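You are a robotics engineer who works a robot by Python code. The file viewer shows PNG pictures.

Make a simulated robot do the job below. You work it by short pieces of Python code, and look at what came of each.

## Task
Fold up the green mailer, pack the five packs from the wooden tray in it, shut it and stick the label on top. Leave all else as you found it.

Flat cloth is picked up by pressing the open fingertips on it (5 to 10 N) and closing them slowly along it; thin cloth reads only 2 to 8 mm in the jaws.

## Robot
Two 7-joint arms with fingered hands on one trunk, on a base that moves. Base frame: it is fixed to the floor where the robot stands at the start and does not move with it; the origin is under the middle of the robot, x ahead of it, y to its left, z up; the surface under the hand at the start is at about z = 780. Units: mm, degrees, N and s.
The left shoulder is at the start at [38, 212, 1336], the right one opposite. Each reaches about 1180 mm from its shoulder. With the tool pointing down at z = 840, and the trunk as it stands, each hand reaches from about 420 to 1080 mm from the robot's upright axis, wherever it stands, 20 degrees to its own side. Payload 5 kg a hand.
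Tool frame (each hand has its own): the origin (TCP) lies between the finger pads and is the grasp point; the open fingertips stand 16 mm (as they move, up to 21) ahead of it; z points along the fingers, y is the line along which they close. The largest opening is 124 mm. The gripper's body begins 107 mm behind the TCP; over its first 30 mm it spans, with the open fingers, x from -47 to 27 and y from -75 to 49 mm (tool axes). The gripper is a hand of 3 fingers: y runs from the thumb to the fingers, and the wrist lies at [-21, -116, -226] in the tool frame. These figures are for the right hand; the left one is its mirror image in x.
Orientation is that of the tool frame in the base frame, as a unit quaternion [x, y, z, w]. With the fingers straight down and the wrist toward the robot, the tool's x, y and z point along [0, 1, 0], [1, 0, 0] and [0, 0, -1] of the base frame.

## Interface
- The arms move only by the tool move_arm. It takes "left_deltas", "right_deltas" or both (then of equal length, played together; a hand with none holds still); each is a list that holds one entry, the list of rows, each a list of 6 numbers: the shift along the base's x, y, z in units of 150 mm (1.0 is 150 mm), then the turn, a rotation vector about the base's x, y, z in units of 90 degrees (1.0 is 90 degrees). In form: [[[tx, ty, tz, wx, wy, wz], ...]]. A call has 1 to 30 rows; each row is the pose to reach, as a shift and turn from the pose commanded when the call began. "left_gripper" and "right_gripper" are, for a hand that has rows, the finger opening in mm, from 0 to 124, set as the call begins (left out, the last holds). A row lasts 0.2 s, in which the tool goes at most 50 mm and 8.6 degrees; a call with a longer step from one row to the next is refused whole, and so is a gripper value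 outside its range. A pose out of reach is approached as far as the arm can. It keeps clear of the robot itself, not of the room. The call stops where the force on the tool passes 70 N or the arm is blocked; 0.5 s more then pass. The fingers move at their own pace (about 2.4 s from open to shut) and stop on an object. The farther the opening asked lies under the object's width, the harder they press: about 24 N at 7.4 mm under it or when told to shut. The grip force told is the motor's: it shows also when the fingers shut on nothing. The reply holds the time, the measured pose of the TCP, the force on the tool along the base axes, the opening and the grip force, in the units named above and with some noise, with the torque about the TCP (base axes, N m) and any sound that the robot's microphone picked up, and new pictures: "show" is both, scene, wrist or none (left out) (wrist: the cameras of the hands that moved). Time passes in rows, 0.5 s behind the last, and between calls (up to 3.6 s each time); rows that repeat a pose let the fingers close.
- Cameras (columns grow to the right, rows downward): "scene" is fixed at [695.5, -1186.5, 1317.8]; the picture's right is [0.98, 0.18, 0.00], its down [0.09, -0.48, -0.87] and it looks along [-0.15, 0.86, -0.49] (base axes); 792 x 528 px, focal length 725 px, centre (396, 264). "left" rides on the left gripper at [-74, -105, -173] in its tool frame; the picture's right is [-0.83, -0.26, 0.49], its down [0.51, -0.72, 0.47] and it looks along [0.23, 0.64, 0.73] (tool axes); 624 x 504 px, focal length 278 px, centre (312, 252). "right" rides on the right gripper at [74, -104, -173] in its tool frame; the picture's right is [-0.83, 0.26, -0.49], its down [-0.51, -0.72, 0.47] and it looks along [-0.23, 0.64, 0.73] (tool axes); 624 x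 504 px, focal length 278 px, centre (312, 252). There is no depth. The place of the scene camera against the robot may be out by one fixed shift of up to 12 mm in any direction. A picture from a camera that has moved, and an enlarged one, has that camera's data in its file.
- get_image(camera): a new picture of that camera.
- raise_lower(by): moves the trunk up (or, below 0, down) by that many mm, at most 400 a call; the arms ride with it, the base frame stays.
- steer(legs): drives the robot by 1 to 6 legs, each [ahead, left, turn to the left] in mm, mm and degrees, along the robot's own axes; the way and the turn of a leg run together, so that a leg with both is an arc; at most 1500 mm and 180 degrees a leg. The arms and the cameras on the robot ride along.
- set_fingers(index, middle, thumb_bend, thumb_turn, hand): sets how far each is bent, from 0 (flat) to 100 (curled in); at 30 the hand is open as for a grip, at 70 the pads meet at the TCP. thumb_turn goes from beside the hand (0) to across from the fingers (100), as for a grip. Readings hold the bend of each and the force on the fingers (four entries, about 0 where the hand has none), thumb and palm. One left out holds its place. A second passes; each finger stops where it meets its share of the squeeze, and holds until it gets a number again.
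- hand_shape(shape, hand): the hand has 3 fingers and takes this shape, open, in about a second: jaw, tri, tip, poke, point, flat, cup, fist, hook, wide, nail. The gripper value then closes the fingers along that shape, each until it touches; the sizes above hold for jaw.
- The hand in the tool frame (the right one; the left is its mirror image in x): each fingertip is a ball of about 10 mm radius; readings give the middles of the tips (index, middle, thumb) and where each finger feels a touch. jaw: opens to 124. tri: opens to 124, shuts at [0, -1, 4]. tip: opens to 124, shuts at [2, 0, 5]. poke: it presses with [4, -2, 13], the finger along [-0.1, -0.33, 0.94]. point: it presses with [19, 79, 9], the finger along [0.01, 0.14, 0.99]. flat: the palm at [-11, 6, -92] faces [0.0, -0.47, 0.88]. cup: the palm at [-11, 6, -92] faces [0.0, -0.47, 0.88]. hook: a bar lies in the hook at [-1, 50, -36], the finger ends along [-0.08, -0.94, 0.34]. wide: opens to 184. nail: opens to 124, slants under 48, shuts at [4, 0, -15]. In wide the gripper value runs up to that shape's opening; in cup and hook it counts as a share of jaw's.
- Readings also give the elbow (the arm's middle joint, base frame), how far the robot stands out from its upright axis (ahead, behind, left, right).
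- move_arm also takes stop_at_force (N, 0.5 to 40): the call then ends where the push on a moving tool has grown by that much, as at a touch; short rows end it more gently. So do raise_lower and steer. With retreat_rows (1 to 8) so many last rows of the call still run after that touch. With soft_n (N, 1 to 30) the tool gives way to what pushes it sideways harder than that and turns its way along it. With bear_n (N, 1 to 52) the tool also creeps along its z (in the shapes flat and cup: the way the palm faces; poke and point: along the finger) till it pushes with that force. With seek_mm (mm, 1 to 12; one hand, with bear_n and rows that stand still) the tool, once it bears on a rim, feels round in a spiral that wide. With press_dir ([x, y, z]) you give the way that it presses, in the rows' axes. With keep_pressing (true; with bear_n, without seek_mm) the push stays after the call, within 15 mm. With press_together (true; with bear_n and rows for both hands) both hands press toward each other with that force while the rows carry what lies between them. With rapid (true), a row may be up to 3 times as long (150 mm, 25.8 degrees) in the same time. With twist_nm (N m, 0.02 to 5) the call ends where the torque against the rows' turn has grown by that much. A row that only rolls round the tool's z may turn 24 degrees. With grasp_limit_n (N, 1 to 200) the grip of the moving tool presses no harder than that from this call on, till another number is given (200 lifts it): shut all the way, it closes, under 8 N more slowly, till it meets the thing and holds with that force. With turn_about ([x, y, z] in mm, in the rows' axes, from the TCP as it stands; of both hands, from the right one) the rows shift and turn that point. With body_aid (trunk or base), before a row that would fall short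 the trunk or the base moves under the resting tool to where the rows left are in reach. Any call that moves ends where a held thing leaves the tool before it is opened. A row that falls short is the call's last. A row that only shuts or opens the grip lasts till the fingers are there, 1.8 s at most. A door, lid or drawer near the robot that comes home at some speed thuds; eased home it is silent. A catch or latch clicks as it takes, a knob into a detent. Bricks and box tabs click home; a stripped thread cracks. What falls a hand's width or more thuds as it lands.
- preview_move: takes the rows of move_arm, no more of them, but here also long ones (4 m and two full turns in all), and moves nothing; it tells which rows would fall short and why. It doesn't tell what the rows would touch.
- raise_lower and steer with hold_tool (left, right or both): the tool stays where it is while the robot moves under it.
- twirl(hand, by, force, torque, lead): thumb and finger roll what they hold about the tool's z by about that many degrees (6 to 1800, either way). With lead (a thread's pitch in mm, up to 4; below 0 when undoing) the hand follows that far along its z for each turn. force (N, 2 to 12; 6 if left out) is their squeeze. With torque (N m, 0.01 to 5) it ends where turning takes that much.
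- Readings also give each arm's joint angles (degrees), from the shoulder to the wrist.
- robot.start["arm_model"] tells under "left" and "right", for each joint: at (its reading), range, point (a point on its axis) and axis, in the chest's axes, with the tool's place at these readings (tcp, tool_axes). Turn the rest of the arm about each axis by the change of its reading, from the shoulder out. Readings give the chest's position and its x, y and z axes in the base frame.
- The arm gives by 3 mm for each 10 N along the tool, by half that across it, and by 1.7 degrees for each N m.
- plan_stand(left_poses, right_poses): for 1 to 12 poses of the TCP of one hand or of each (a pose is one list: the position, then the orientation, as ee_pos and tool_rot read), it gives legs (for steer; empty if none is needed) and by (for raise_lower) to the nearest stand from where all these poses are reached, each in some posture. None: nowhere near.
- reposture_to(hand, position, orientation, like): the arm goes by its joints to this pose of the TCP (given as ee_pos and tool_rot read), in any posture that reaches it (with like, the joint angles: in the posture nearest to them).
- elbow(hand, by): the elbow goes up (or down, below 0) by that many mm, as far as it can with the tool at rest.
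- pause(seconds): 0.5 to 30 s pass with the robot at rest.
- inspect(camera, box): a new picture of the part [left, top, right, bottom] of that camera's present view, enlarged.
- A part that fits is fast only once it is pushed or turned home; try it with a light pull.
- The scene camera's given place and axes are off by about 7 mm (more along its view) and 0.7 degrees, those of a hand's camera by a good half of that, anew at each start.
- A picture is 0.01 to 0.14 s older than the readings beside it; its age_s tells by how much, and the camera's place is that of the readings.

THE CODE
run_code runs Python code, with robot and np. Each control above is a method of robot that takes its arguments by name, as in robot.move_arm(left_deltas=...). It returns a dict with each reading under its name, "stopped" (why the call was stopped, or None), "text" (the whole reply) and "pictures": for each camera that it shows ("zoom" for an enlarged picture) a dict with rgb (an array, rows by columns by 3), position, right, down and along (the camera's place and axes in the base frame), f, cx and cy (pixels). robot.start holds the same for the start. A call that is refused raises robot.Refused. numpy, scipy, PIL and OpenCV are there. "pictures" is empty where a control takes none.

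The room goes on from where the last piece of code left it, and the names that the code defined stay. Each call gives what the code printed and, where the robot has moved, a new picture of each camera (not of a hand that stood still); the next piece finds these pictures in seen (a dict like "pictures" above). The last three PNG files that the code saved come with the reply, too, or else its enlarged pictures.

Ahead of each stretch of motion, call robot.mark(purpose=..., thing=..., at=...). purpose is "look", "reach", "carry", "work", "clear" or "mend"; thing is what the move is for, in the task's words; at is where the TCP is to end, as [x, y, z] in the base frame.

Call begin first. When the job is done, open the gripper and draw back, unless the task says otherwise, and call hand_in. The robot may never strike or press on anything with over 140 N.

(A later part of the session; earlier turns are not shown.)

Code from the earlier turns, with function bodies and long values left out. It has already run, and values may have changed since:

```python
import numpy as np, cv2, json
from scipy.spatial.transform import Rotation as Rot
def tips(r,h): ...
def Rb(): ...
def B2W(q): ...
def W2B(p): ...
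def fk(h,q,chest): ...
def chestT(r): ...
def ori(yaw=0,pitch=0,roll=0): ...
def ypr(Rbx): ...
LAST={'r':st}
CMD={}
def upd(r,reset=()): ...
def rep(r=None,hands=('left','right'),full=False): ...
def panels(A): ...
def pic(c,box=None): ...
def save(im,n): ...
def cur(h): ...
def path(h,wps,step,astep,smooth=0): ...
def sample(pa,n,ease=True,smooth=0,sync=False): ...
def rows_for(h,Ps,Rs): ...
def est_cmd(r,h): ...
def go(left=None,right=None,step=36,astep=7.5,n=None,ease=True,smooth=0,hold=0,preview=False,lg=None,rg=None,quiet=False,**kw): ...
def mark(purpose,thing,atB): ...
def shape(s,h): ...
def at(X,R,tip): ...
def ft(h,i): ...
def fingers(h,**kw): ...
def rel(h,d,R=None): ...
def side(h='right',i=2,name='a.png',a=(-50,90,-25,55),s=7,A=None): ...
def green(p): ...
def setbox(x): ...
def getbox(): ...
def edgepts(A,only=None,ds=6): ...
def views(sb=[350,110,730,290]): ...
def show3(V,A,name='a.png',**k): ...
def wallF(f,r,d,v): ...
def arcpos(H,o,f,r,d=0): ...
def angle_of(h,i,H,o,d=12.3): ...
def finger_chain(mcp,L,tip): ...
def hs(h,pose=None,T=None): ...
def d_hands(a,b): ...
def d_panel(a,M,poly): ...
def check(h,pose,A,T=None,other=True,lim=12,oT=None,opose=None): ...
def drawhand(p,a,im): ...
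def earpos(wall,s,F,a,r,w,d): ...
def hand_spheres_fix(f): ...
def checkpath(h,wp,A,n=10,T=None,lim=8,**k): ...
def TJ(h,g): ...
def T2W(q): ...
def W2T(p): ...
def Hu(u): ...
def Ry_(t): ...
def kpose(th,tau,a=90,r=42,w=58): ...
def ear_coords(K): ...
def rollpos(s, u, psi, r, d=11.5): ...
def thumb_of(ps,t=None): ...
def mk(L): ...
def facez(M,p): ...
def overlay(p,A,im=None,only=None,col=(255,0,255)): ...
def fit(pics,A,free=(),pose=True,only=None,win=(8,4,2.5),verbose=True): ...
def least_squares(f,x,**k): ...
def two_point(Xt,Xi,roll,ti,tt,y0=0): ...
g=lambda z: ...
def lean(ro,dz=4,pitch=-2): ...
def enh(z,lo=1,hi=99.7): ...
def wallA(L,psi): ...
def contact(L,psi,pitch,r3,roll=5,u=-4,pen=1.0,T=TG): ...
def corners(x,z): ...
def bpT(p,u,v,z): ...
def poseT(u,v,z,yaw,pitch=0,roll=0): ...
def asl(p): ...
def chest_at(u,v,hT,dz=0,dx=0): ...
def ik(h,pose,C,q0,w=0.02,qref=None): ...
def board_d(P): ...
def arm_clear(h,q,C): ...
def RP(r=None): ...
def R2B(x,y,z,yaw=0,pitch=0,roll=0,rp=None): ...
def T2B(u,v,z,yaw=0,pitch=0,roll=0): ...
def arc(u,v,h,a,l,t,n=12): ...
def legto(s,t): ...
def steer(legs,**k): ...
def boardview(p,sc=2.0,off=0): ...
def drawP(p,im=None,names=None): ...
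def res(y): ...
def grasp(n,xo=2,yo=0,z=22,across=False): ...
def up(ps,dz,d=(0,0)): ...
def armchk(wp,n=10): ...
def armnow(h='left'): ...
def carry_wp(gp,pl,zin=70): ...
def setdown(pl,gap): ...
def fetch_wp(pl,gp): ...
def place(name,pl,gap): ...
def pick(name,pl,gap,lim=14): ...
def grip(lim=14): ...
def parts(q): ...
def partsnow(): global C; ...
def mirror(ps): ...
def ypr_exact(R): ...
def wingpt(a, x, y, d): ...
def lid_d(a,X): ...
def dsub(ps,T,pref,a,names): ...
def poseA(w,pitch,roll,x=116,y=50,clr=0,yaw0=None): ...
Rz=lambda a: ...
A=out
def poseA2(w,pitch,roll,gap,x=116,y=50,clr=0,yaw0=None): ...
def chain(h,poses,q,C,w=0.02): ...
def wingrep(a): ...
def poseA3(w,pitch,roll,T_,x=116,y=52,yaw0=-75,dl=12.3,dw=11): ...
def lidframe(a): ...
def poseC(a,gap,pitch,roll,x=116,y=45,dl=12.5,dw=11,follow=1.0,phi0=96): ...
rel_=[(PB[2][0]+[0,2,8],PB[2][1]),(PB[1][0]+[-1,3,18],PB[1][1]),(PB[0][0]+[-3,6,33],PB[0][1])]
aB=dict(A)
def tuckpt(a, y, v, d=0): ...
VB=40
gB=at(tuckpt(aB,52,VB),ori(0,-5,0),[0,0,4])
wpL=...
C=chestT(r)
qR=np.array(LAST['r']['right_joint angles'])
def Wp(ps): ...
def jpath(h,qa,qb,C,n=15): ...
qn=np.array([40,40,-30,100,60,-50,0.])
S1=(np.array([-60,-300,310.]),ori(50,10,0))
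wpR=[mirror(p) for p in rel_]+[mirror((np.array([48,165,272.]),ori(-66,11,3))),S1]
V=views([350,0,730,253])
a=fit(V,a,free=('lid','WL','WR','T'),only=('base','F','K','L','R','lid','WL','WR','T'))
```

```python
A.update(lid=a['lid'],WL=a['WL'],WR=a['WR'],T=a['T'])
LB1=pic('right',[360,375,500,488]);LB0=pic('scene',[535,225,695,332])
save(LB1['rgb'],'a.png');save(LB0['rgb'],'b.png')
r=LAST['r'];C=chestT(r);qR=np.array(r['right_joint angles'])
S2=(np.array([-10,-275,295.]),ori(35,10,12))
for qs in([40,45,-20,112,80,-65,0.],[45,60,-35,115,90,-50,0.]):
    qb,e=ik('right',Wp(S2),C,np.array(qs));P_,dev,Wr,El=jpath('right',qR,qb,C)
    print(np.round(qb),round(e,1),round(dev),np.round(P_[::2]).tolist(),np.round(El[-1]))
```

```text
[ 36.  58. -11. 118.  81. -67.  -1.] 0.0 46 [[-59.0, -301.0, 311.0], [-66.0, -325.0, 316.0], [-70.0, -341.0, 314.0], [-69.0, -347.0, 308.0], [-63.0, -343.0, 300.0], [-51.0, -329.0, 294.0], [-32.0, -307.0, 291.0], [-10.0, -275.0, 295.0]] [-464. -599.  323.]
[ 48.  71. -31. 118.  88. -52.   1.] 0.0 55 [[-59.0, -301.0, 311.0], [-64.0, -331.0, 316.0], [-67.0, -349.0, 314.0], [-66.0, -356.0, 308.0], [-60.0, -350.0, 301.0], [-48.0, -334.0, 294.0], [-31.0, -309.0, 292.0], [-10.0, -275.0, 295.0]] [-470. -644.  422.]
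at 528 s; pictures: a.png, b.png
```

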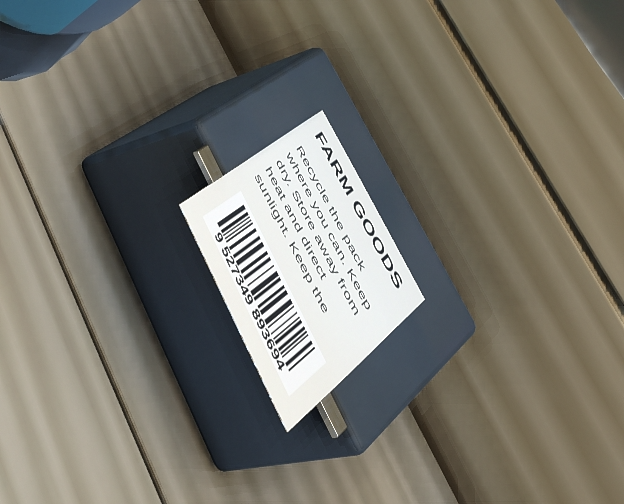

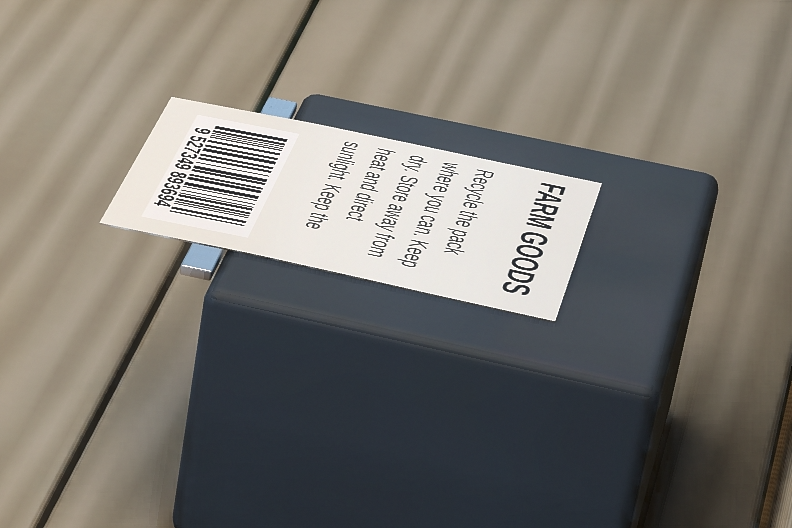

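```python
qb,e=ik('right',Wp(S2),C,np.array([40,45,-20,112,80,-65,0.]))
mark('reach','right wing of the mailer lid',S2[0])
pw_,Rw_=Wp(S2)
r=upd(robot.reposture_to(hand='right',position=[float(x) for x in pw_],orientation=[float(x) for x in Rot.from_matrix(Rw_).as_quat()],like=[float(round(x)) for x in qb]),reset=('right',))
rep(r);print([l for l in r['text'].split('\n') if not l.startswith(('left_','right_'))])
```

```text
t 531.5 stopped: None []
left B [113.   40.8 299.1] ypr [ 0.1 -5.1 -0. ] F [-1.  -0.1  0. ] gap 45.6 ff [0.0, 0.0, 0.0, 0.0, 0.0, 0.0] bend [55.0, 55.0, 55.0, 100.0]
   tips [[144.0, 32.3, 291.6], [145.2, 56.1, 291.3], [78.5, 41.1, 298.0]] elb [-161.  463.  480.] q [94.6, 34.6, -78.0, 105.6, 52.3, -86.4, 69.4]
right B [ -10.7 -275.7  295.3] ypr [35. 10. 12.] F [-0.5  0.3 -0.7] gap 45.4 ff [0.1, 0.0, 0.0, 0.0, 0.1, 0.1] bend [55.0, 55.0, 55.0, 100.0]
   tips [[10.9, -249.1, 297.7], [25.8, -268.6, 293.3], [-37.3, -293.8, 285.1]] elb [-466. -602.  328.] q [36.7, 58.5, -11.6, 117.8, 81.4, -66.4, -0.9]
['time_s: 531.5', 'trunk travel left (down, up): [-520.0, 44.0]', 'robot x, y, heading: [44.4, 350.1, -14.2]', 'stands out: [809.0, 260.0, 536.0, 712.0]', 'chest position: [66.3, 345.1, 1341.9]', 'chest axes: [[0.932, -0.2316, -0.2789], [0.2412, 0.9705, 0.0], [0.2707, -0.0673, 0.9603]]']
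at 531 s; pictures: scene, right
```

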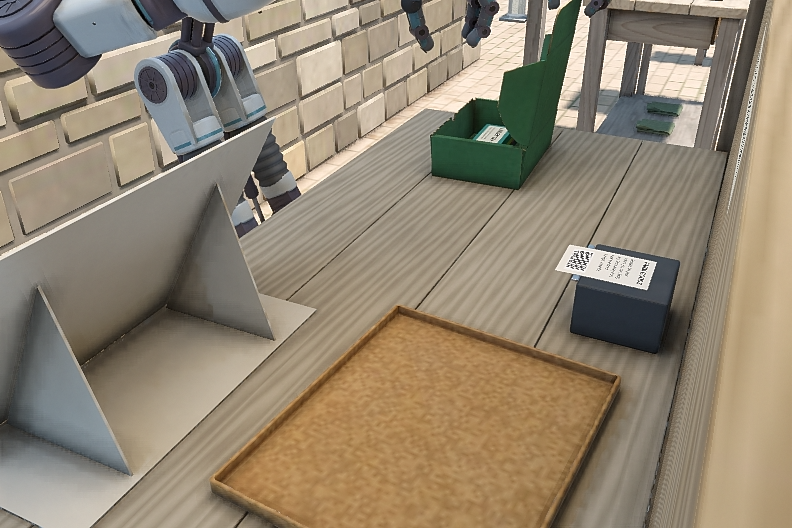

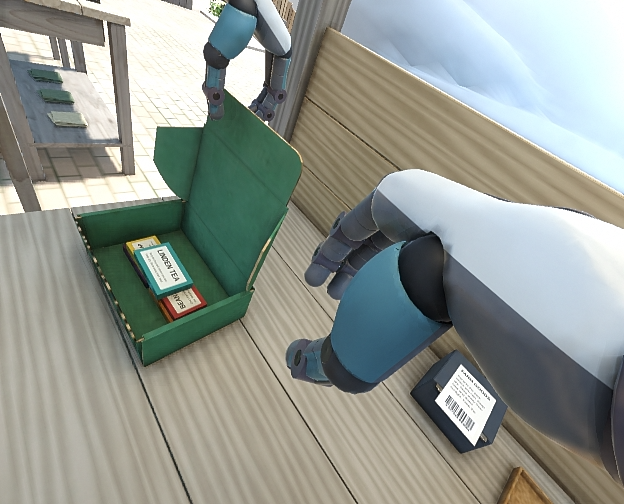

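```python
aB=dict(A);aB.update(lid=-1.2,T=0)
WB=[]
for t_,pi in[(10,14),(25,30),(45,45),(65,56),(85,67),(102,76)]:
    a=dict(aB);a['T']=t_;ps=at(tuckpt(a,52,VB),ori(0,pi,0),[0,0,4]);WB.append(ps)
    print(t_,np.round(ps[0],1),check('left',ps,a,TJ('left',3),lim=12))
for o_ in chain('left',WB,np.array(LAST['r']['left_joint angles']),C):print(o_)
_=go(left=WB,preview=True,n=16)
a=dict(aB);a['T']=0;print(tuckpt(a,52,VB),cur('left')[0])
```

```text
10 [104.2  40.  298.7] [('T', -0.7, 'thumb3')]
25 [ 89.8  40.  295.6] [('T', -0.7, 'thumb3')]
45 [ 73.2  40.  286.3] [('T', -0.7, 'thumb3')]
65 [ 60.8  40.  272.1] [('T', -0.8, 'thumb3')]
85 [ 53.9  40.  254.6] [('T', -1.7, 'thumb3')]
102 [ 53.   40.  238.7] [('T', -4.5, 'thumb3')]
([91, 38, -81, 117, 29, -85, 79], np.float64(0.0))
([87, 40, -86, 124, 7, -86, 86], np.float64(0.0))
([83, 40, -92, 127, -17, -88, 92], np.float64(0.0))
([79, 40, -97, 125, -34, -90, 97], np.float64(0.0))
([76, 38, -102, 121, -50, -93, 102], np.float64(0.0))
([74, 36, -105, 115, -62, -96, 106], np.float64(0.0))
16 rows: every row is in reach
left fingertips at the last pose, as now bent (base frame): [[714.0, 212.0, 1049.0], [720.0, 235.0, 1050.0], [700.0, 225.0, 986.0]]
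[114.22358632  40.         294.6349675 ] [112.87637371  40.2977352  298.70005294]
at 531 s; pictures: scene
```

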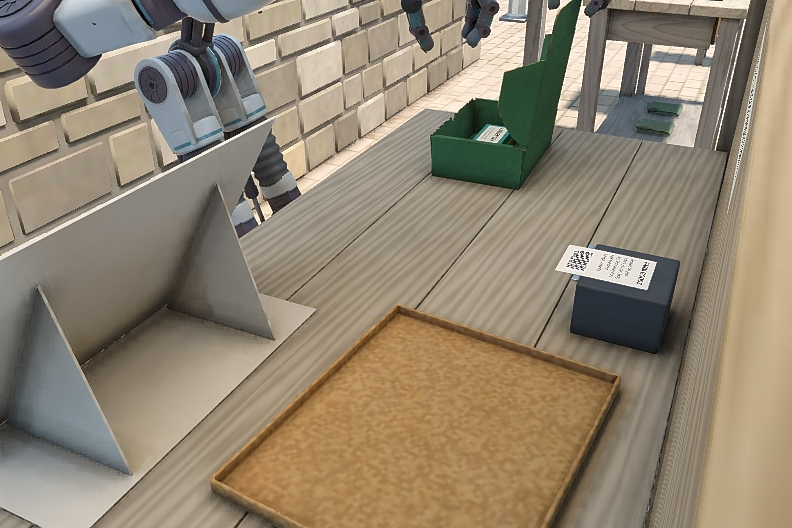

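```python
mark('work','tuck flap of the green mailer',WB[-1][0])
r=go(left=[cur('left')],n=1,lg=0,grasp_limit_n=16)
if r['left_finger_gap']<8 and r['left_finger forces'][4]>3:
    r=go(left=WB[:3],n=9)
V=views([350,0,730,253]);a=dict(aB);a.update(T=45)
a=fit(V,a,free=('lid','T'),only=('base','F','K','L','R','lid','WL','WR','T'))
show3(V,a)
```

```text
t 534.0 stopped: None []
left B [112.9  40.9 298.5] ypr [-0.1 -5.1 -0. ] F [-0.2  0.2 -0.9] gap 0.2 ff [8.4, 5.7, 0.1, 0.1, 13.8, 0.1] bend [70.0, 70.0, 70.0, 100.0]
   tips [[120.8, 33.1, 294.4], [119.5, 55.5, 293.9], [103.2, 40.6, 296.4]] elb [-161.  463.  480.] q [94.6, 34.7, -78.0, 105.6, 52.3, -86.4, 69.4]
TEXT: ["left joints allow a turn about the tool's z of: [220.0, -120.0]"]
t 536.3 stopped: None []
left B [ 70.3  40.5 293.3] ypr [ 0.3 45.1 -0.4] F [-1.5  1.1 14.3] gap 0.8 ff [12.5, 9.1, 0.1, 0.1, 18.1, 0.1] bend [69.0, 69.0, 71.0, 100.0]
   tips [[81.8, 31.5, 297.7], [80.8, 57.4, 297.2], [66.1, 40.6, 285.5]] elb [-210.  503.  410.] q [84.4, 40.1, -92.9, 127.3, -15.7, -88.6, 93.3]
TEXT: ["left joints allow a turn about the tool's z of: [110.0, -120.0]"]
box [644.32 197.74 -13.2 ] {'lid': 4.7, 'T': 21.0} n [311, 60, 281] med 0.72
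at 536 s; pictures: scene, left, a.png, b.png
```

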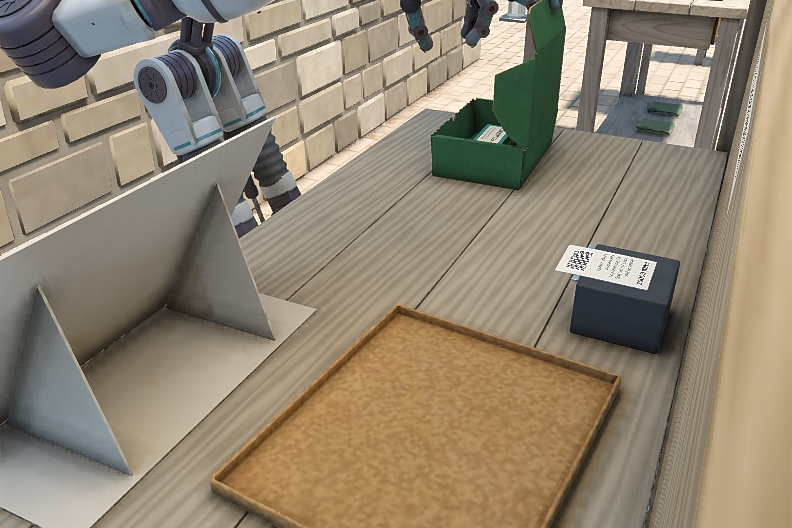

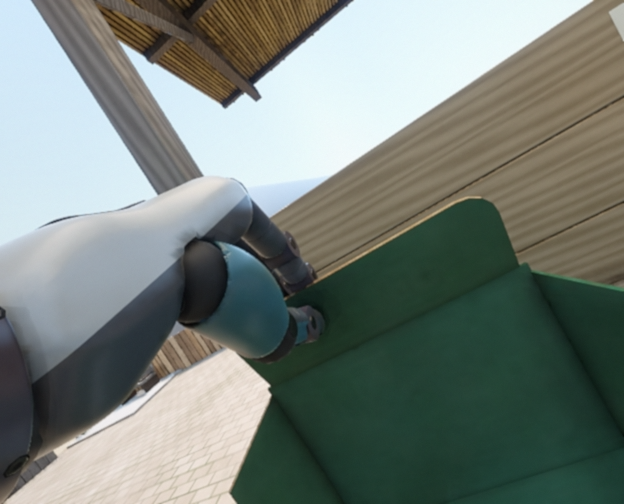

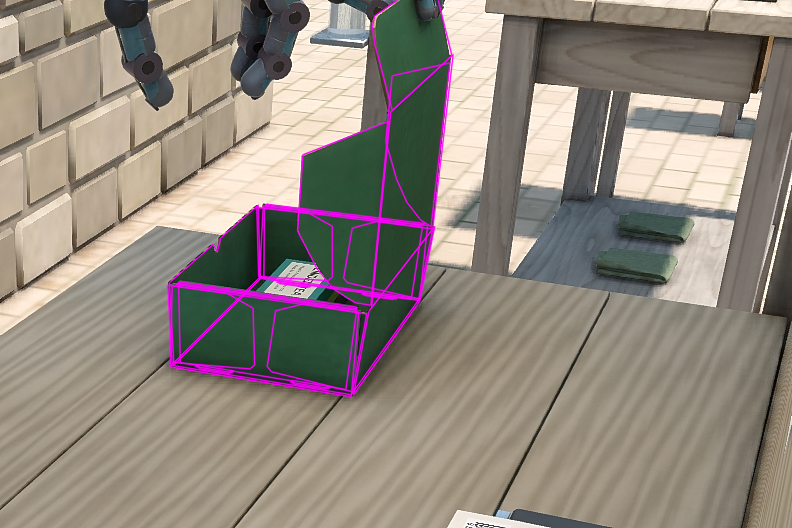

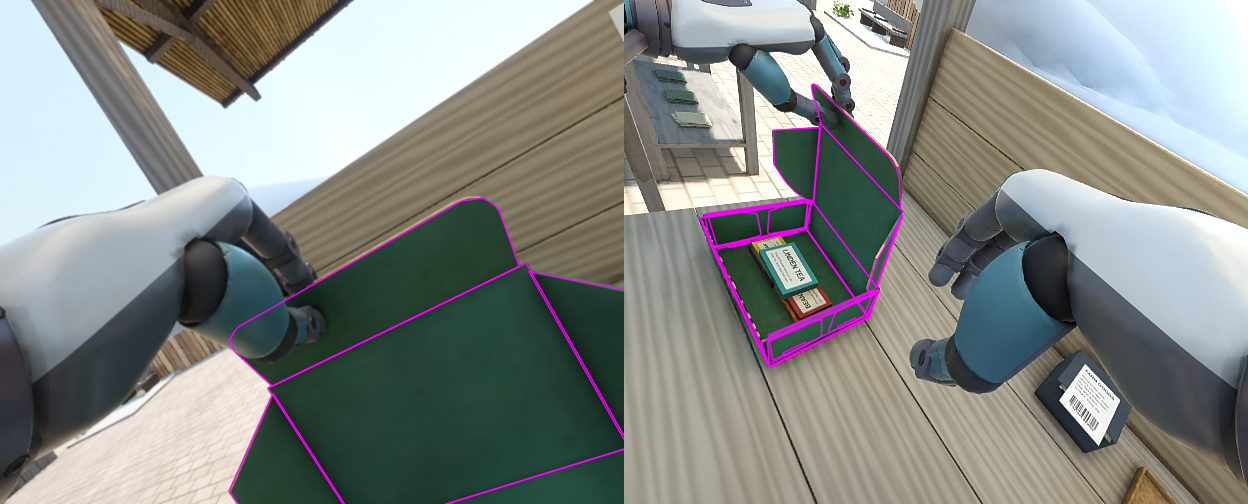

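```python
CMD['left']=Wp(WB[2])
r=go(left=WB[3:],n=10)
V=views([350,0,730,253]);a=dict(aB);a.update(T=95)
a=fit(V,a,free=('lid','T'),only=('base','F','K','L','R','lid','WL','WR','T'))
show3(V,a)
```

```text
t 538.7 stopped: None []
left B [ 49.4  38.8 241.6] ypr [ 0.2 76.4 -0.5] F [-1.4  0.9  6.3] gap 0.0 ff [10.6, 8.3, 0.0, 0.0, 13.2, 0.1] bend [70.0, 70.0, 70.0, 100.0]
   tips [[56.3, 30.1, 248.3], [56.6, 54.9, 249.3], [50.3, 38.4, 230.2]] elb [-230.  476.  334.] q [74.6, 36.4, -105.1, 115.0, -61.9, -95.7, 106.3]
TEXT: ["left joints allow a turn about the tool's z of: [280.0, -170.0]"]
box [645.2  197.07 -13.18] {'lid': -0.3, 'T': 97.1} n [333, 69, 284] med 0.77
at 539 s; pictures: scene, left, a.png, b.png
```

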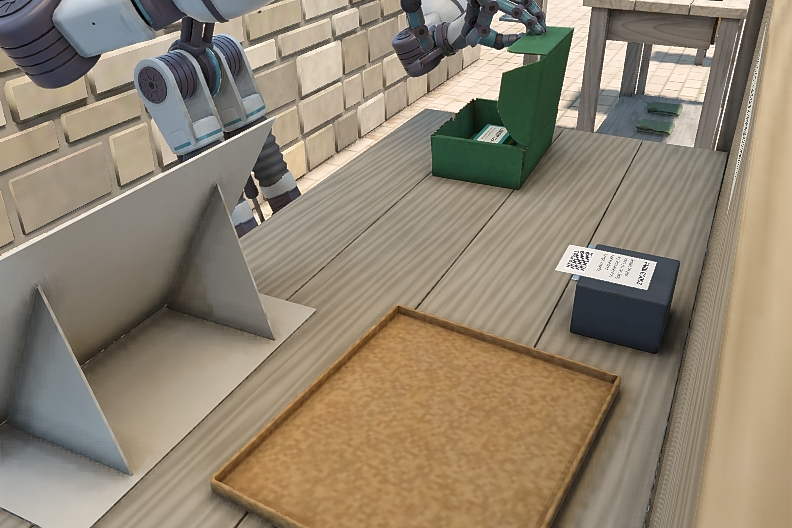

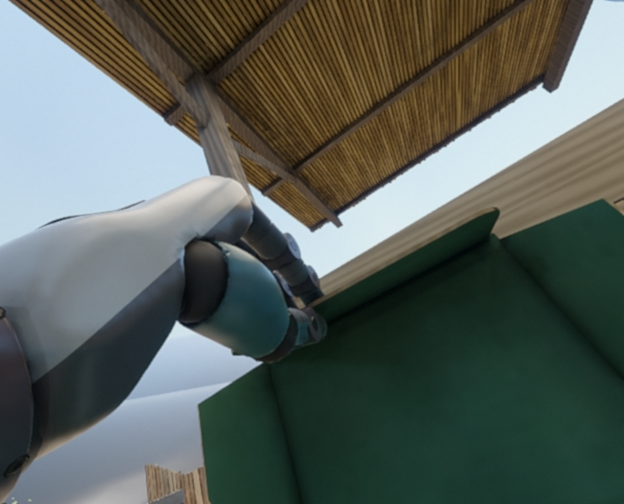

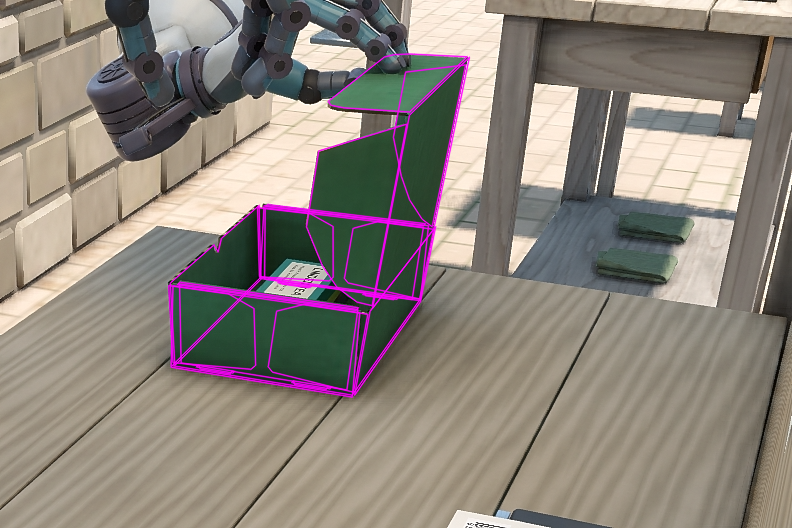

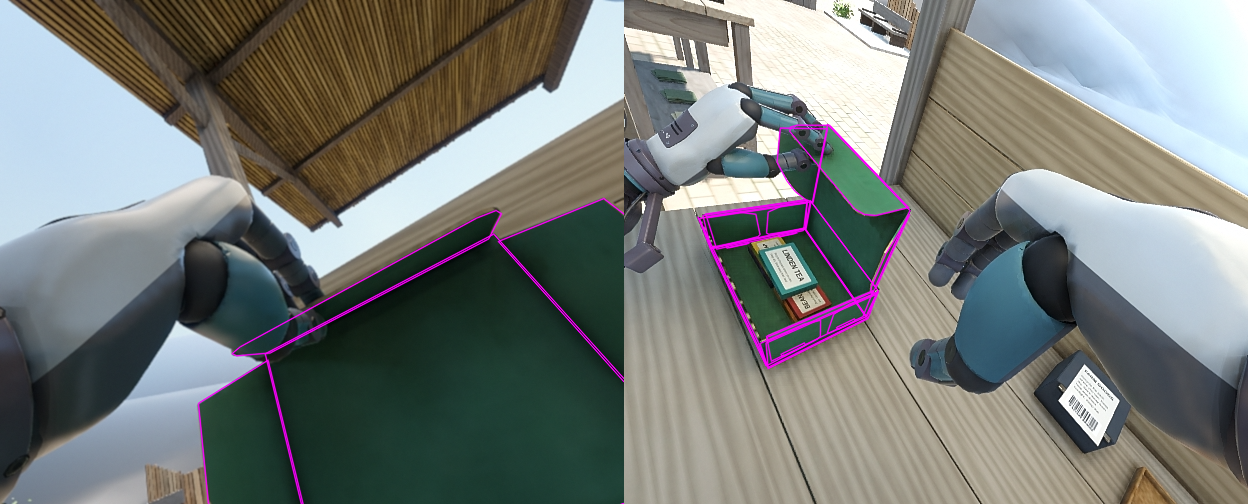

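```python
aR=dict(A);aR.update(lid=-0.5,T=48,WL=61,WR=58)
a=dict(aR);a.update(WL=97,WR=97);pC,zC,TC_=poseC(a,60,15,-22)
preC=(pC[0]+[4,72,28],pC[1])
wpL=[(np.array([50,42,262.]),ori(0,63,0)),(np.array([8,62,277.]),ori(-5,49,-2)),(np.array([-5,140,286.]),ori(-15,32,-9)),(np.array([42,198,276.]),ori(-27,17,-19)),preC]
wpR=[mirror((np.array([55,215,275.]),ori(-33,10,-20))),mirror(preC)]
print(np.round(preC[0]),ypr(preC[1]))
print('L');checkpath('left',wpL,aR,n=40,lim=12,T=TJ('left',60),other=False)
print('R');checkpath('right',wpR,aR,n=20,lim=12,T=TJ('right',60),other=False)
_=go(left=wpL,right=wpR,preview=True,smooth=.5,n=18)
for o_ in chain('left',wpL+[pC],np.array(LAST['r']['left_joint angles']),C):print(o_)
for o_ in chain('right',wpR+[mirror(pC)],np.array(LAST['r']['right_joint angles']),C):print(o_)
```

```text
[ 93. 175. 237.] [-33.   10.4 -25.1]
L
0 [ 52.  41. 243.] [('T', -10.3, 'index3')]
1 [ 51.  41. 247.] [('T', -10.2, 'index3')]
2 [ 51.  41. 251.] [('T', -9.6, 'index3')]
3 [ 51.  42. 255.] [('T', -6.6, 'index3')]
4 [ 50.  42. 259.] [('T', -3.7, 'index3')]
5 [ 49.  43. 262.] [('T', -2.0, 'index3')]
6 [ 43.  45. 265.] [('T', -4.8, 'index3')]
7 [ 37.  48. 267.] [('T', -7.7, 'index3')]
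8 [ 31.  51. 269.] [('T', -7.6, 'middle3')]
9 [ 25.  54. 271.] [('T', -3.5, 'middle3')]
10 [ 19.  57. 273.] [('T', 0.9, 'middle3')]
11 [ 13.  60. 275.] [('T', 5.7, 'middle3')]
12 [  8.  64. 277.] [('T', 9.4, 'middle3')]
13 [  6.  72. 278.] [('T', 9.5, 'middle3')]
14 [  5.  79. 279.] [('T', 9.6, 'middle3')]
15 [  4.  87. 280.] [('T', 10.3, 'middle3')]
R
18 rows: every row is in reach
left fingertips at the last pose, as now bent (base frame): [[773.0, 332.0, 1019.0], [791.0, 346.0, 1009.0], [766.0, 351.0, 1012.0]]
right fingertips at the last pose, as now bent (base frame): [[724.0, 26.0, 1022.0], [733.0, 6.0, 1012.0], [666.0, -3.0, 1008.0]]
([78, 39, -101, 123, -45, -92, 100], np.float64(0.0))
([82, 48, -99, 135, -27, -84, 98], np.float64(0.0))
([93, 68, -99, 137, -1, -48, 94], np.float64(0.0))
([104, 70, -103, 118, 73, -21, 33], np.float64(0.1))
([93, 61, -91, 102, 106, -30, 0], np.float64(0.0))
([93, 55, -94, 103, 93, -25, 14], np.float64(0.0))
([46, 47, -20, 108, 79, -69, 2], np.float64(0.0))
([48, 41, -23, 100, 79, -67, -1], np.float64(0.0))
([48, 36, -27, 102, 72, -65, 3], np.float64(0.0))
at 539 s; pictures: scene
```

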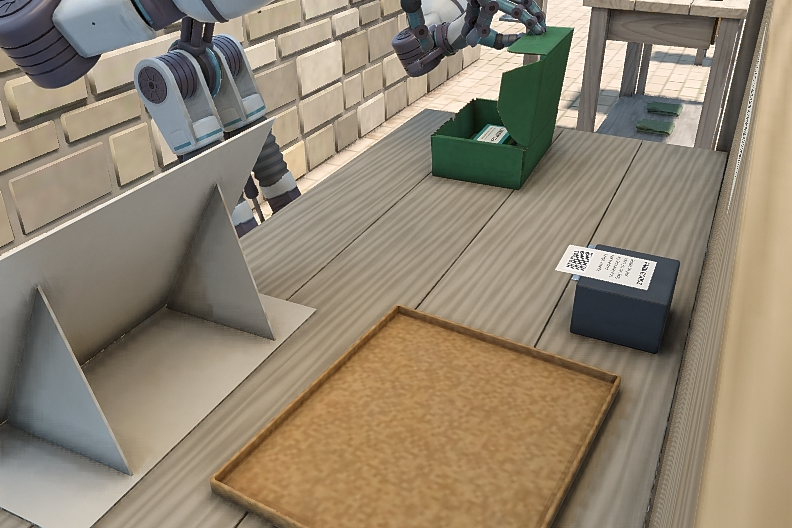

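```python
mark('reach','lid of the green mailer',preC[0])
wpL[0]=(np.array([51,42,264.]),ori(0,61,0))
r=go(left=wpL,right=wpR,smooth=.4,n=22,lg=60,rg=60,grasp_limit_n=24)
V=views([350,0,730,253]);a=dict(aR)
a=fit(V,a,free=('lid','T','WL','WR'),only=('base','F','K','L','R','lid','WL','WR','T'))
show3(V,a);wingrep(a)
```

```text
t 543.6 stopped: None []
left B [ 93.6 172.8 238.1] ypr [-33.1  10.5 -25. ] F [0.3 0.1 0.8] gap 57.3 ff [0.0, 0.1, 0.0, 0.0, 0.1, 0.0] bend [50.0, 51.0, 52.0, 100.0]
   tips [[121.2, 143.4, 244.8], [134.2, 159.7, 234.5], [59.9, 192.2, 227.9]] elb [-293.  614.  556.] q [110.6, 59.0, -113.0, 102.2, 120.0, -21.6, -7.6]
right B [  93.1 -173.5  236.5] ypr [32.9 10.2 25. ] F [ 0.3 -0.2  0.8] gap 59.2 ff [0.1, 0.0, 0.0, 0.0, 0.1, 0.0] bend [51.0, 50.0, 51.0, 100.0]
   tips [[120.6, -144.5, 242.0], [135.1, -161.6, 232.5], [59.0, -192.9, 225.6]] elb [-355. -505.  259.] q [49.3, 41.0, -23.4, 100.1, 79.0, -67.2, -1.0]
TEXT: ["left joints allow a turn about the tool's z of: [170.0, 0.0]", "right joints allow a turn about the tool's z of: [170.0, -170.0]"]
box [644.82 196.66 -12.91] {'lid': 0.9, 'T': 47.5, 'WL': 60.1, 'WR': 57.6} n [276, 217, 313] med 0.73
left thumb on wing x,y,d [146.   72.5 -45.3] finger [-33.3 157.8 159.5] [[-8.4, 39.8, 4.5], [14.8, 39.9, 5.3], [-0.7, -40.0, 3.6]]
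right thumb on wing x,y,d [143.5  76.7 -41. ] finger [ -32.7  155.8 -161.8] [[7.9, 39.2, 5.3], [-16.4, 40.3, 4.9], [0.4, -40.5, 4.4]]
at 544 s; pictures: scene, right, left, a.png, b.png
```

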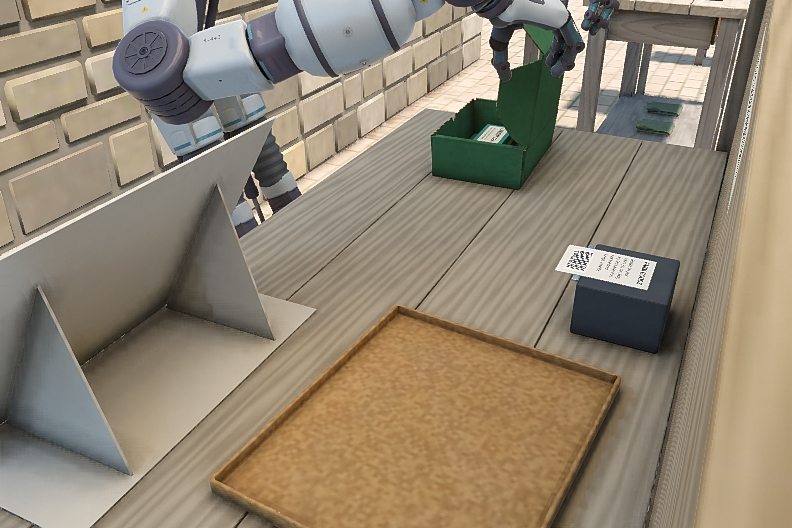

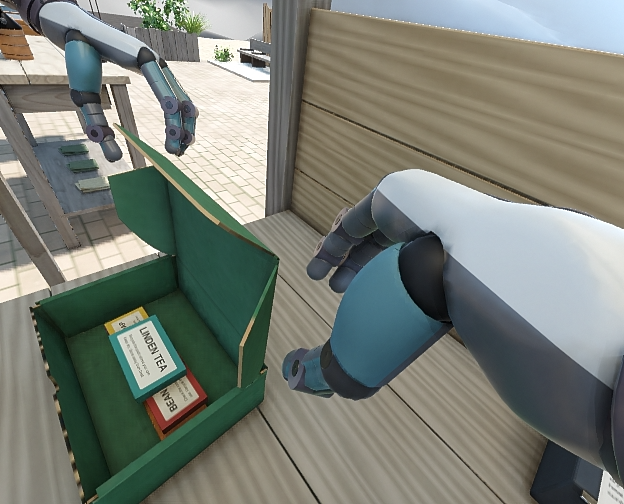

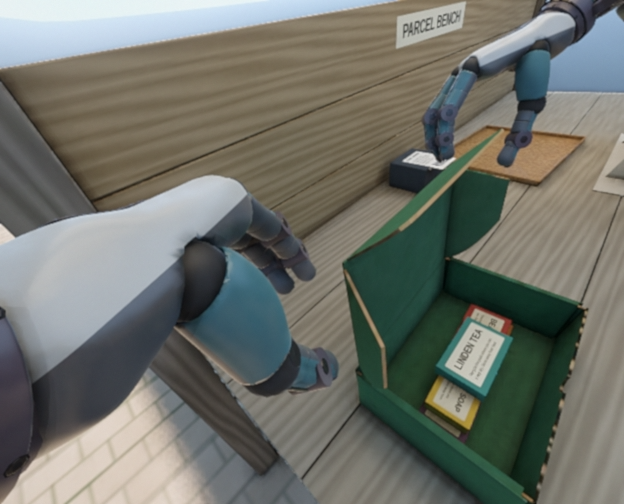

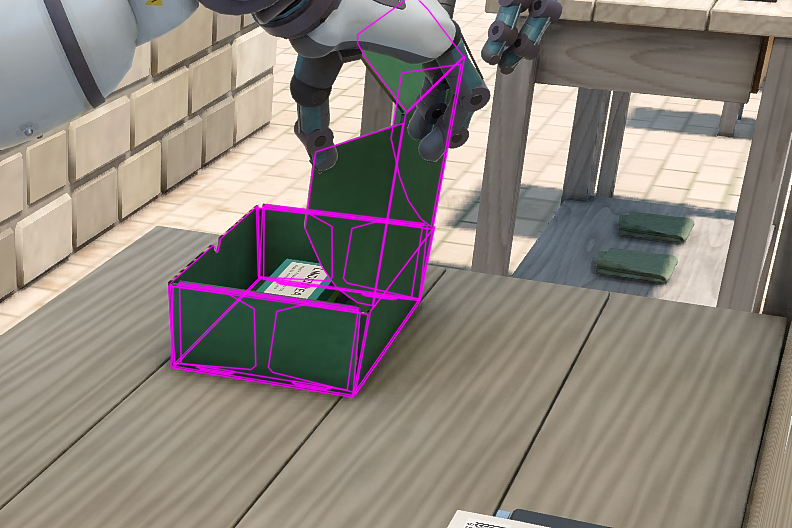

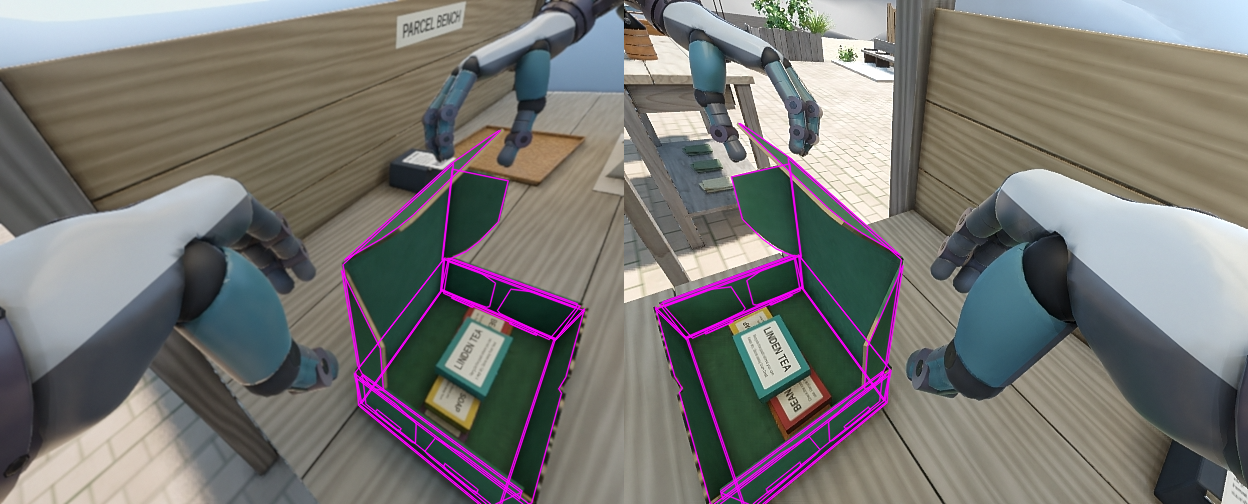

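```python
A.update(lid=a['lid'],T=a['T'],WL=a['WL'],WR=a['WR'])
def CP(phi,x,w=98,K=None):
    a=dict(A);K=K or 85
    a.update(WL=w,WR=w,K=K,lid=180-K-phi)
    ps,z,T_=poseC(a,60,15,-22,x=x,y=46,dl=11.8,follow=0.7,phi0=94);return ps,a
PC=[]
for phi,x,K in[(94,122,85),(86,120,86.5),(76,118,88),(65,116,88.5),(55,115,88.5),(45,114,88.5),(35,114,88.5)]:
    ps,a_=CP(phi,x,K=K);PC.append((phi,ps,a_))
    T_=TJ('left',60)
    print(phi,np.round(ps[0],1),ypr(ps[1]),check('left',ps,a_,T_,other=False,lim=14),np.round(lid_d(a_,ps[0]+ps[1]@np.array(T_[0]))))
in1=(PC[0][1][0]+[3,42,6],PC[0][1][1])
checkpath('left',[in1],A,n=5,lim=9,other=False)
WL_=[in1]+[p[1] for p in PC]
_=go(left=WL_,right=[mirror(p) for p in WL_],preview=True,n=26)
for o_ in chain('left',WL_,np.array(LAST['r']['left_joint angles']),C):print(o_)
for o_ in chain('right',[mirror(p) for p in WL_],np.array(LAST['r']['right_joint angles']),C):print(o_)
```

```text
94 [ 85.1 101.9 215. ] [-32.7  11.6 -24.2] [('lid', 0.6, 'index3'), ('T', 11.1, 'index3'), ('WL', -0.7, 'thumb3')] [-12. 144.  73.]
86 [ 64.7 101.4 209.8] [-34.5  16.3 -21.1] [('lid', 0.6, 'index3'), ('WL', -0.7, 'thumb3')] [-12. 139.  72.]
76 [ 41.4 100.8 200.2] [-37.   22.  -16.7] [('lid', 0.6, 'index3'), ('WL', -0.7, 'thumb3')] [-12. 134.  71.]
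65 [ 20.4 100.3 186. ] [-40.2  27.8 -11.2] [('lid', 0.6, 'index3'), ('WL', -0.7, 'thumb3')] [-12. 129.  70.]
55 [  4.5  99.9 170.8] [-43.7  32.9  -5.6] [('lid', 0.6, 'index3'), ('WL', -0.7, 'thumb3')] [-12. 125.  69.]
45 [ -8.1  99.7 153.5] [-47.8  37.6   0.8] [('lid', 0.6, 'index3'), ('WL', -0.7, 'thumb3')] [-12. 121.  69.]
35 [-18.1  99.5 135.1] [-52.6  42.    7.9] [('lid', 0.6, 'index3'), ('WL', -0.7, 'thumb3')] [-12. 118.  68.]
2 [ 91. 156. 227.] [('lid', 8.1, 'index3'), ('WL', 8.1, 'index3')]
3 [ 89. 150. 224.] [('lid', 4.7, 'index3'), ('WL', 5.0, 'index3')]
4 [ 88. 144. 221.] [('lid', 3.2, 'index3'), ('WL', 4.2, 'index3')]
26 rows: every row is in reach
left fingertips at the last pose, as now bent (base frame): [[656.0, 263.0, 938.0], [676.0, 274.0, 941.0], [638.0, 322.0, 886.0]]
right fingertips at the last pose, as now bent (base frame): [[627.0, 131.0, 937.0], [641.0, 112.0, 940.0], [585.0, 86.0, 885.0]]
([112, 56, -119, 104, 115, -14, -1], np.float64(0.0))
([119, 49, -129, 105, 113, -6, 6], np.float64(0.0))
([105, 56, -112, 110, 74, -12, 32], np.float64(0.1))
([91, 60, -98, 114, 53, -14, 41], np.float64(0.0))
([76, 62, -85, 118, 35, -15, 46], np.float64(0.0))
([61, 62, -72, 120, 20, -14, 48], np.float64(0.0))
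([47, 61, -60, 120, 9, -12, 48], np.float64(0.0))
([34, 57, -49, 120, -1, -8, 44], np.float64(0.0))
([47, 39, -25, 102, 75, -64, 0], np.float64(0.0))
([48, 36, -27, 103, 71, -64, 4], np.float64(0.0))
([43, 38, -26, 108, 70, -59, 1], np.float64(0.0))
([37, 40, -24, 113, 68, -53, -4], np.float64(0.0))
([31, 41, -23, 116, 66, -45, -10], np.float64(0.0))
([26, 42, -22, 118, 66, -38, -17], np.float64(0.0))
([21, 43, -23, 119, 67, -29, -26], np.float64(0.0))
([19, 45, -26, 118, 72, -19, -37], np.float64(0.0))
at 544 s; pictures: scene
```

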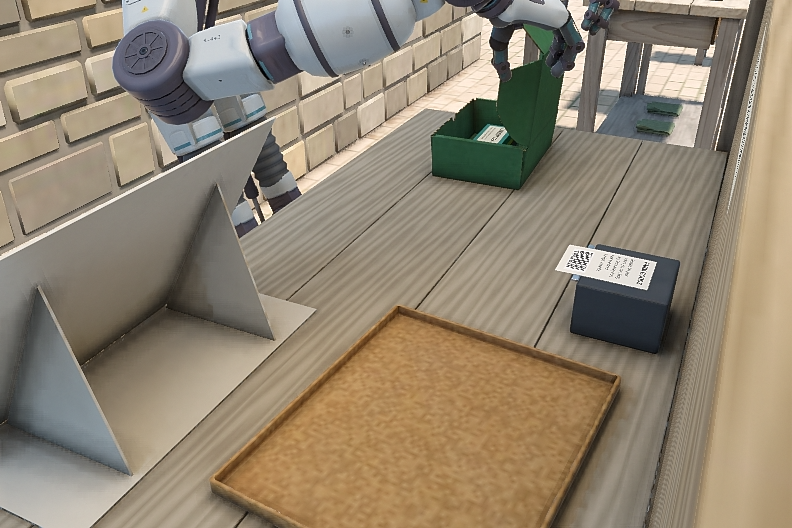

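```python
mark('work','lid of the green mailer',PC[2][1][0])
WL_=[in1]+[p[1] for p in PC[:3]]
r=go(left=WL_,right=[mirror(p) for p in WL_],n=14,smooth=.15)
V=views([350,0,730,253]);a=dict(PC[2][2])
a=fit(V,a,free=('K','lid','T','WL','WR'),only=('base','F','K','L','R','lid','WL','WR','T'))
show3(V,a);wingrep(a)
```

```text
t 546.8 stopped: None []
left B [ 41.4 101.  202. ] ypr [-36.6  21.8 -16.4] F [ 0.1  0.4 -0.3] gap 60.2 ff [1.2, 0.0, 0.1, 0.1, 1.4, 0.0] bend [51.0, 51.0, 50.0, 100.0]
   tips [[65.3, 70.3, 213.8], [81.4, 87.1, 208.2], [9.8, 121.4, 184.1]] elb [-233.  549.  658.] q [128.3, 45.5, -147.2, 115.0, 125.7, 17.0, -13.4]
right B [ 43.2 -99.8 201.4] ypr [36.9 21.8 16.8] F [ 0.4 -1.3  0. ] gap 59.8 ff [0.9, 0.0, 0.1, 0.0, 1.2, 0.0] bend [50.0, 50.0, 50.0, 100.0]
   tips [[68.4, -69.1, 214.1], [84.5, -86.7, 207.6], [13.1, -119.5, 183.4]] elb [-419. -492.  214.] q [37.9, 39.9, -24.3, 112.6, 68.0, -52.9, -3.6]
TEXT: ["left joints allow a turn about the tool's z of: [0.0, 0.0]", "right joints allow a turn about the tool's z of: [100.0, -180.0]"]
box [637.1  199.9  -12.02] {'K': 92.7, 'lid': 3.0, 'T': 55.4, 'WL': 98.7, 'WR': 96.9} n [131, 127, 114] med 0.83
left thumb on wing x,y,d [110.   48.7 -10.1] finger [-23.4 126.9  84.3] [[-9.1, 39.2, 5.8], [14.8, 39.9, 5.3], [-1.6, -41.4, 3.3]]
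right thumb on wing x,y,d [109.4  49.4 -10.3] finger [-23.7 126.3 -89.5] [[8.3, 40.6, 5.2], [-16.4, 40.3, 4.9], [1.3, -40.0, 3.9]]
at 547 s; pictures: scene, right, left, a.png, b.png
```

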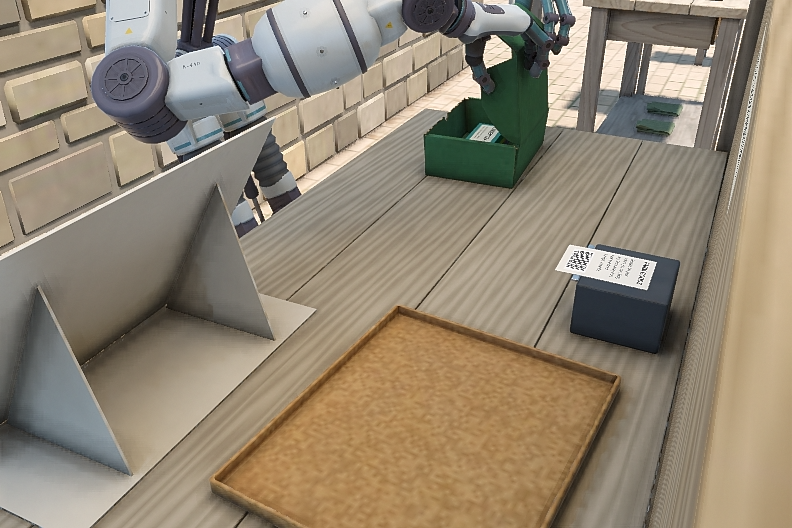

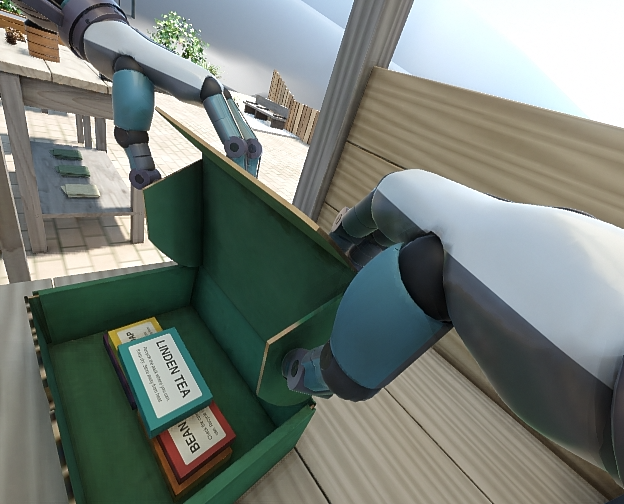

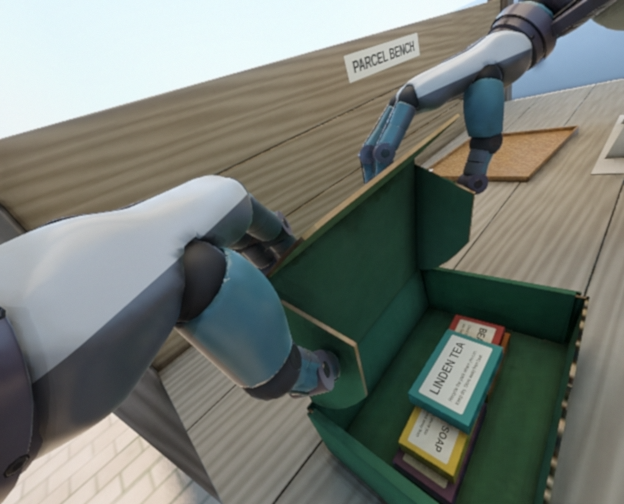

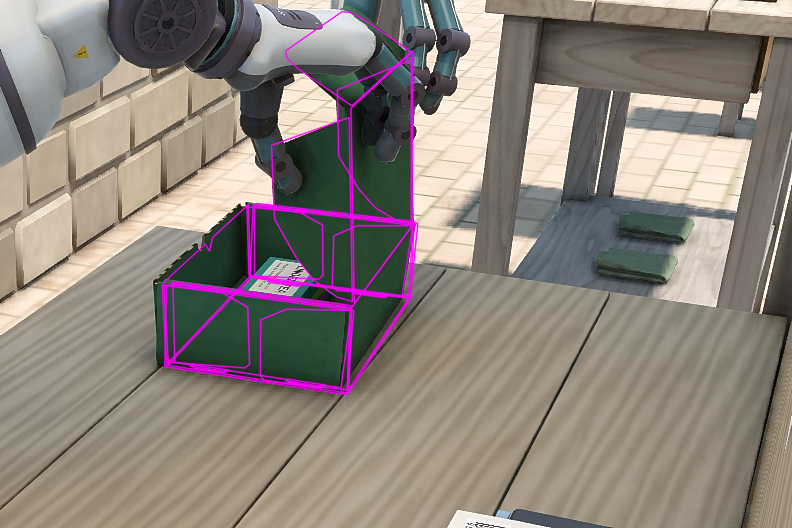

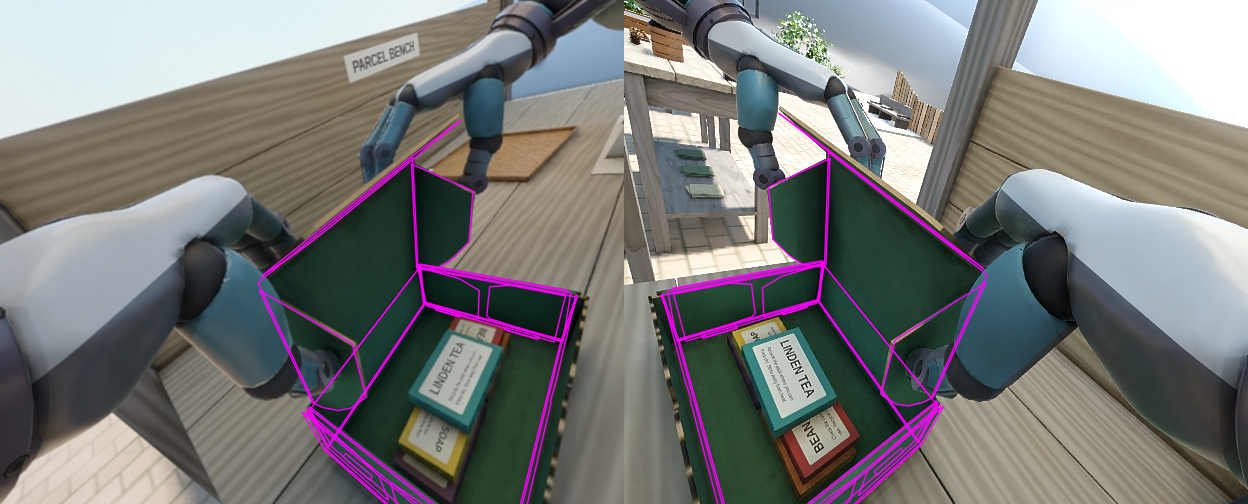

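```python
b0=getbox();print(b0)
setbox([629,201,-12.5])
a=dict(A);a.update(K=88,lid=4,T=48,WL=98,WR=97)
a=fit(V,a,free=('K','lid','T','WL','WR'),only=('base','F','K','L','R','lid','WL','WR','T'))
show3(V,a);wingrep(a);rep()
print([np.round(lid_d(a,W2B(tips(LAST['r'],h))[0]),1) for h in('left','right')])
```

```text
[637.09820488 199.89929295 -12.01782055]
box [629.73 200.92 -12.41] {'K': 88.5, 'lid': 5.5, 'T': 49.4, 'WL': 95.4, 'WR': 98.0} n [257, 122, 143] med 0.74
left thumb on wing x,y,d [108.4  51.5  -8.2] finger [-20.8 127.4  85.5] [[-9.1, 39.2, 5.8], [14.8, 39.9, 5.3], [-1.6, -41.4, 3.3]]
right thumb on wing x,y,d [107.6  49.9 -10.5] finger [-22.3 126.7 -88.3] [[8.3, 40.6, 5.2], [-16.4, 40.3, 4.9], [1.3, -40.0, 3.9]]
t 546.8 stopped: None []
left B [ 57.9  99.8 202. ] ypr [-37.1  21.8 -16.4] F [ 0.1  0.4 -0.3] gap 60.2 ff [1.2, 0.0, 0.1, 0.1, 1.4, 0.0] bend [51.0, 51.0, 50.0, 100.0]
   tips [[81.5, 68.9, 213.8], [97.8, 85.5, 208.2], [26.5, 120.4, 184.1]] elb [-213.  550.  658.] q [128.3, 45.5, -147.2, 115.0, 125.7, 17.0, -13.4]
right B [  58.  -101.1  201.4] ypr [36.4 21.8 16.8] F [ 0.4 -1.3  0. ] gap 59.8 ff [0.9, 0.0, 0.1, 0.0, 1.2, 0.0] bend [50.0, 50.0, 50.0, 100.0]
   tips [[83.4, -70.6, 214.1], [99.4, -88.3, 207.6], [27.7, -120.5, 183.4]] elb [-408. -489.  214.] q [37.9, 39.9, -24.3, 112.6, 68.0, -52.9, -3.6]
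[array([ -5. , 134.1,  68.9]), array([ -6.9, 134.3, -70.6])]
at 547 s; pictures: a.png, b.png
```

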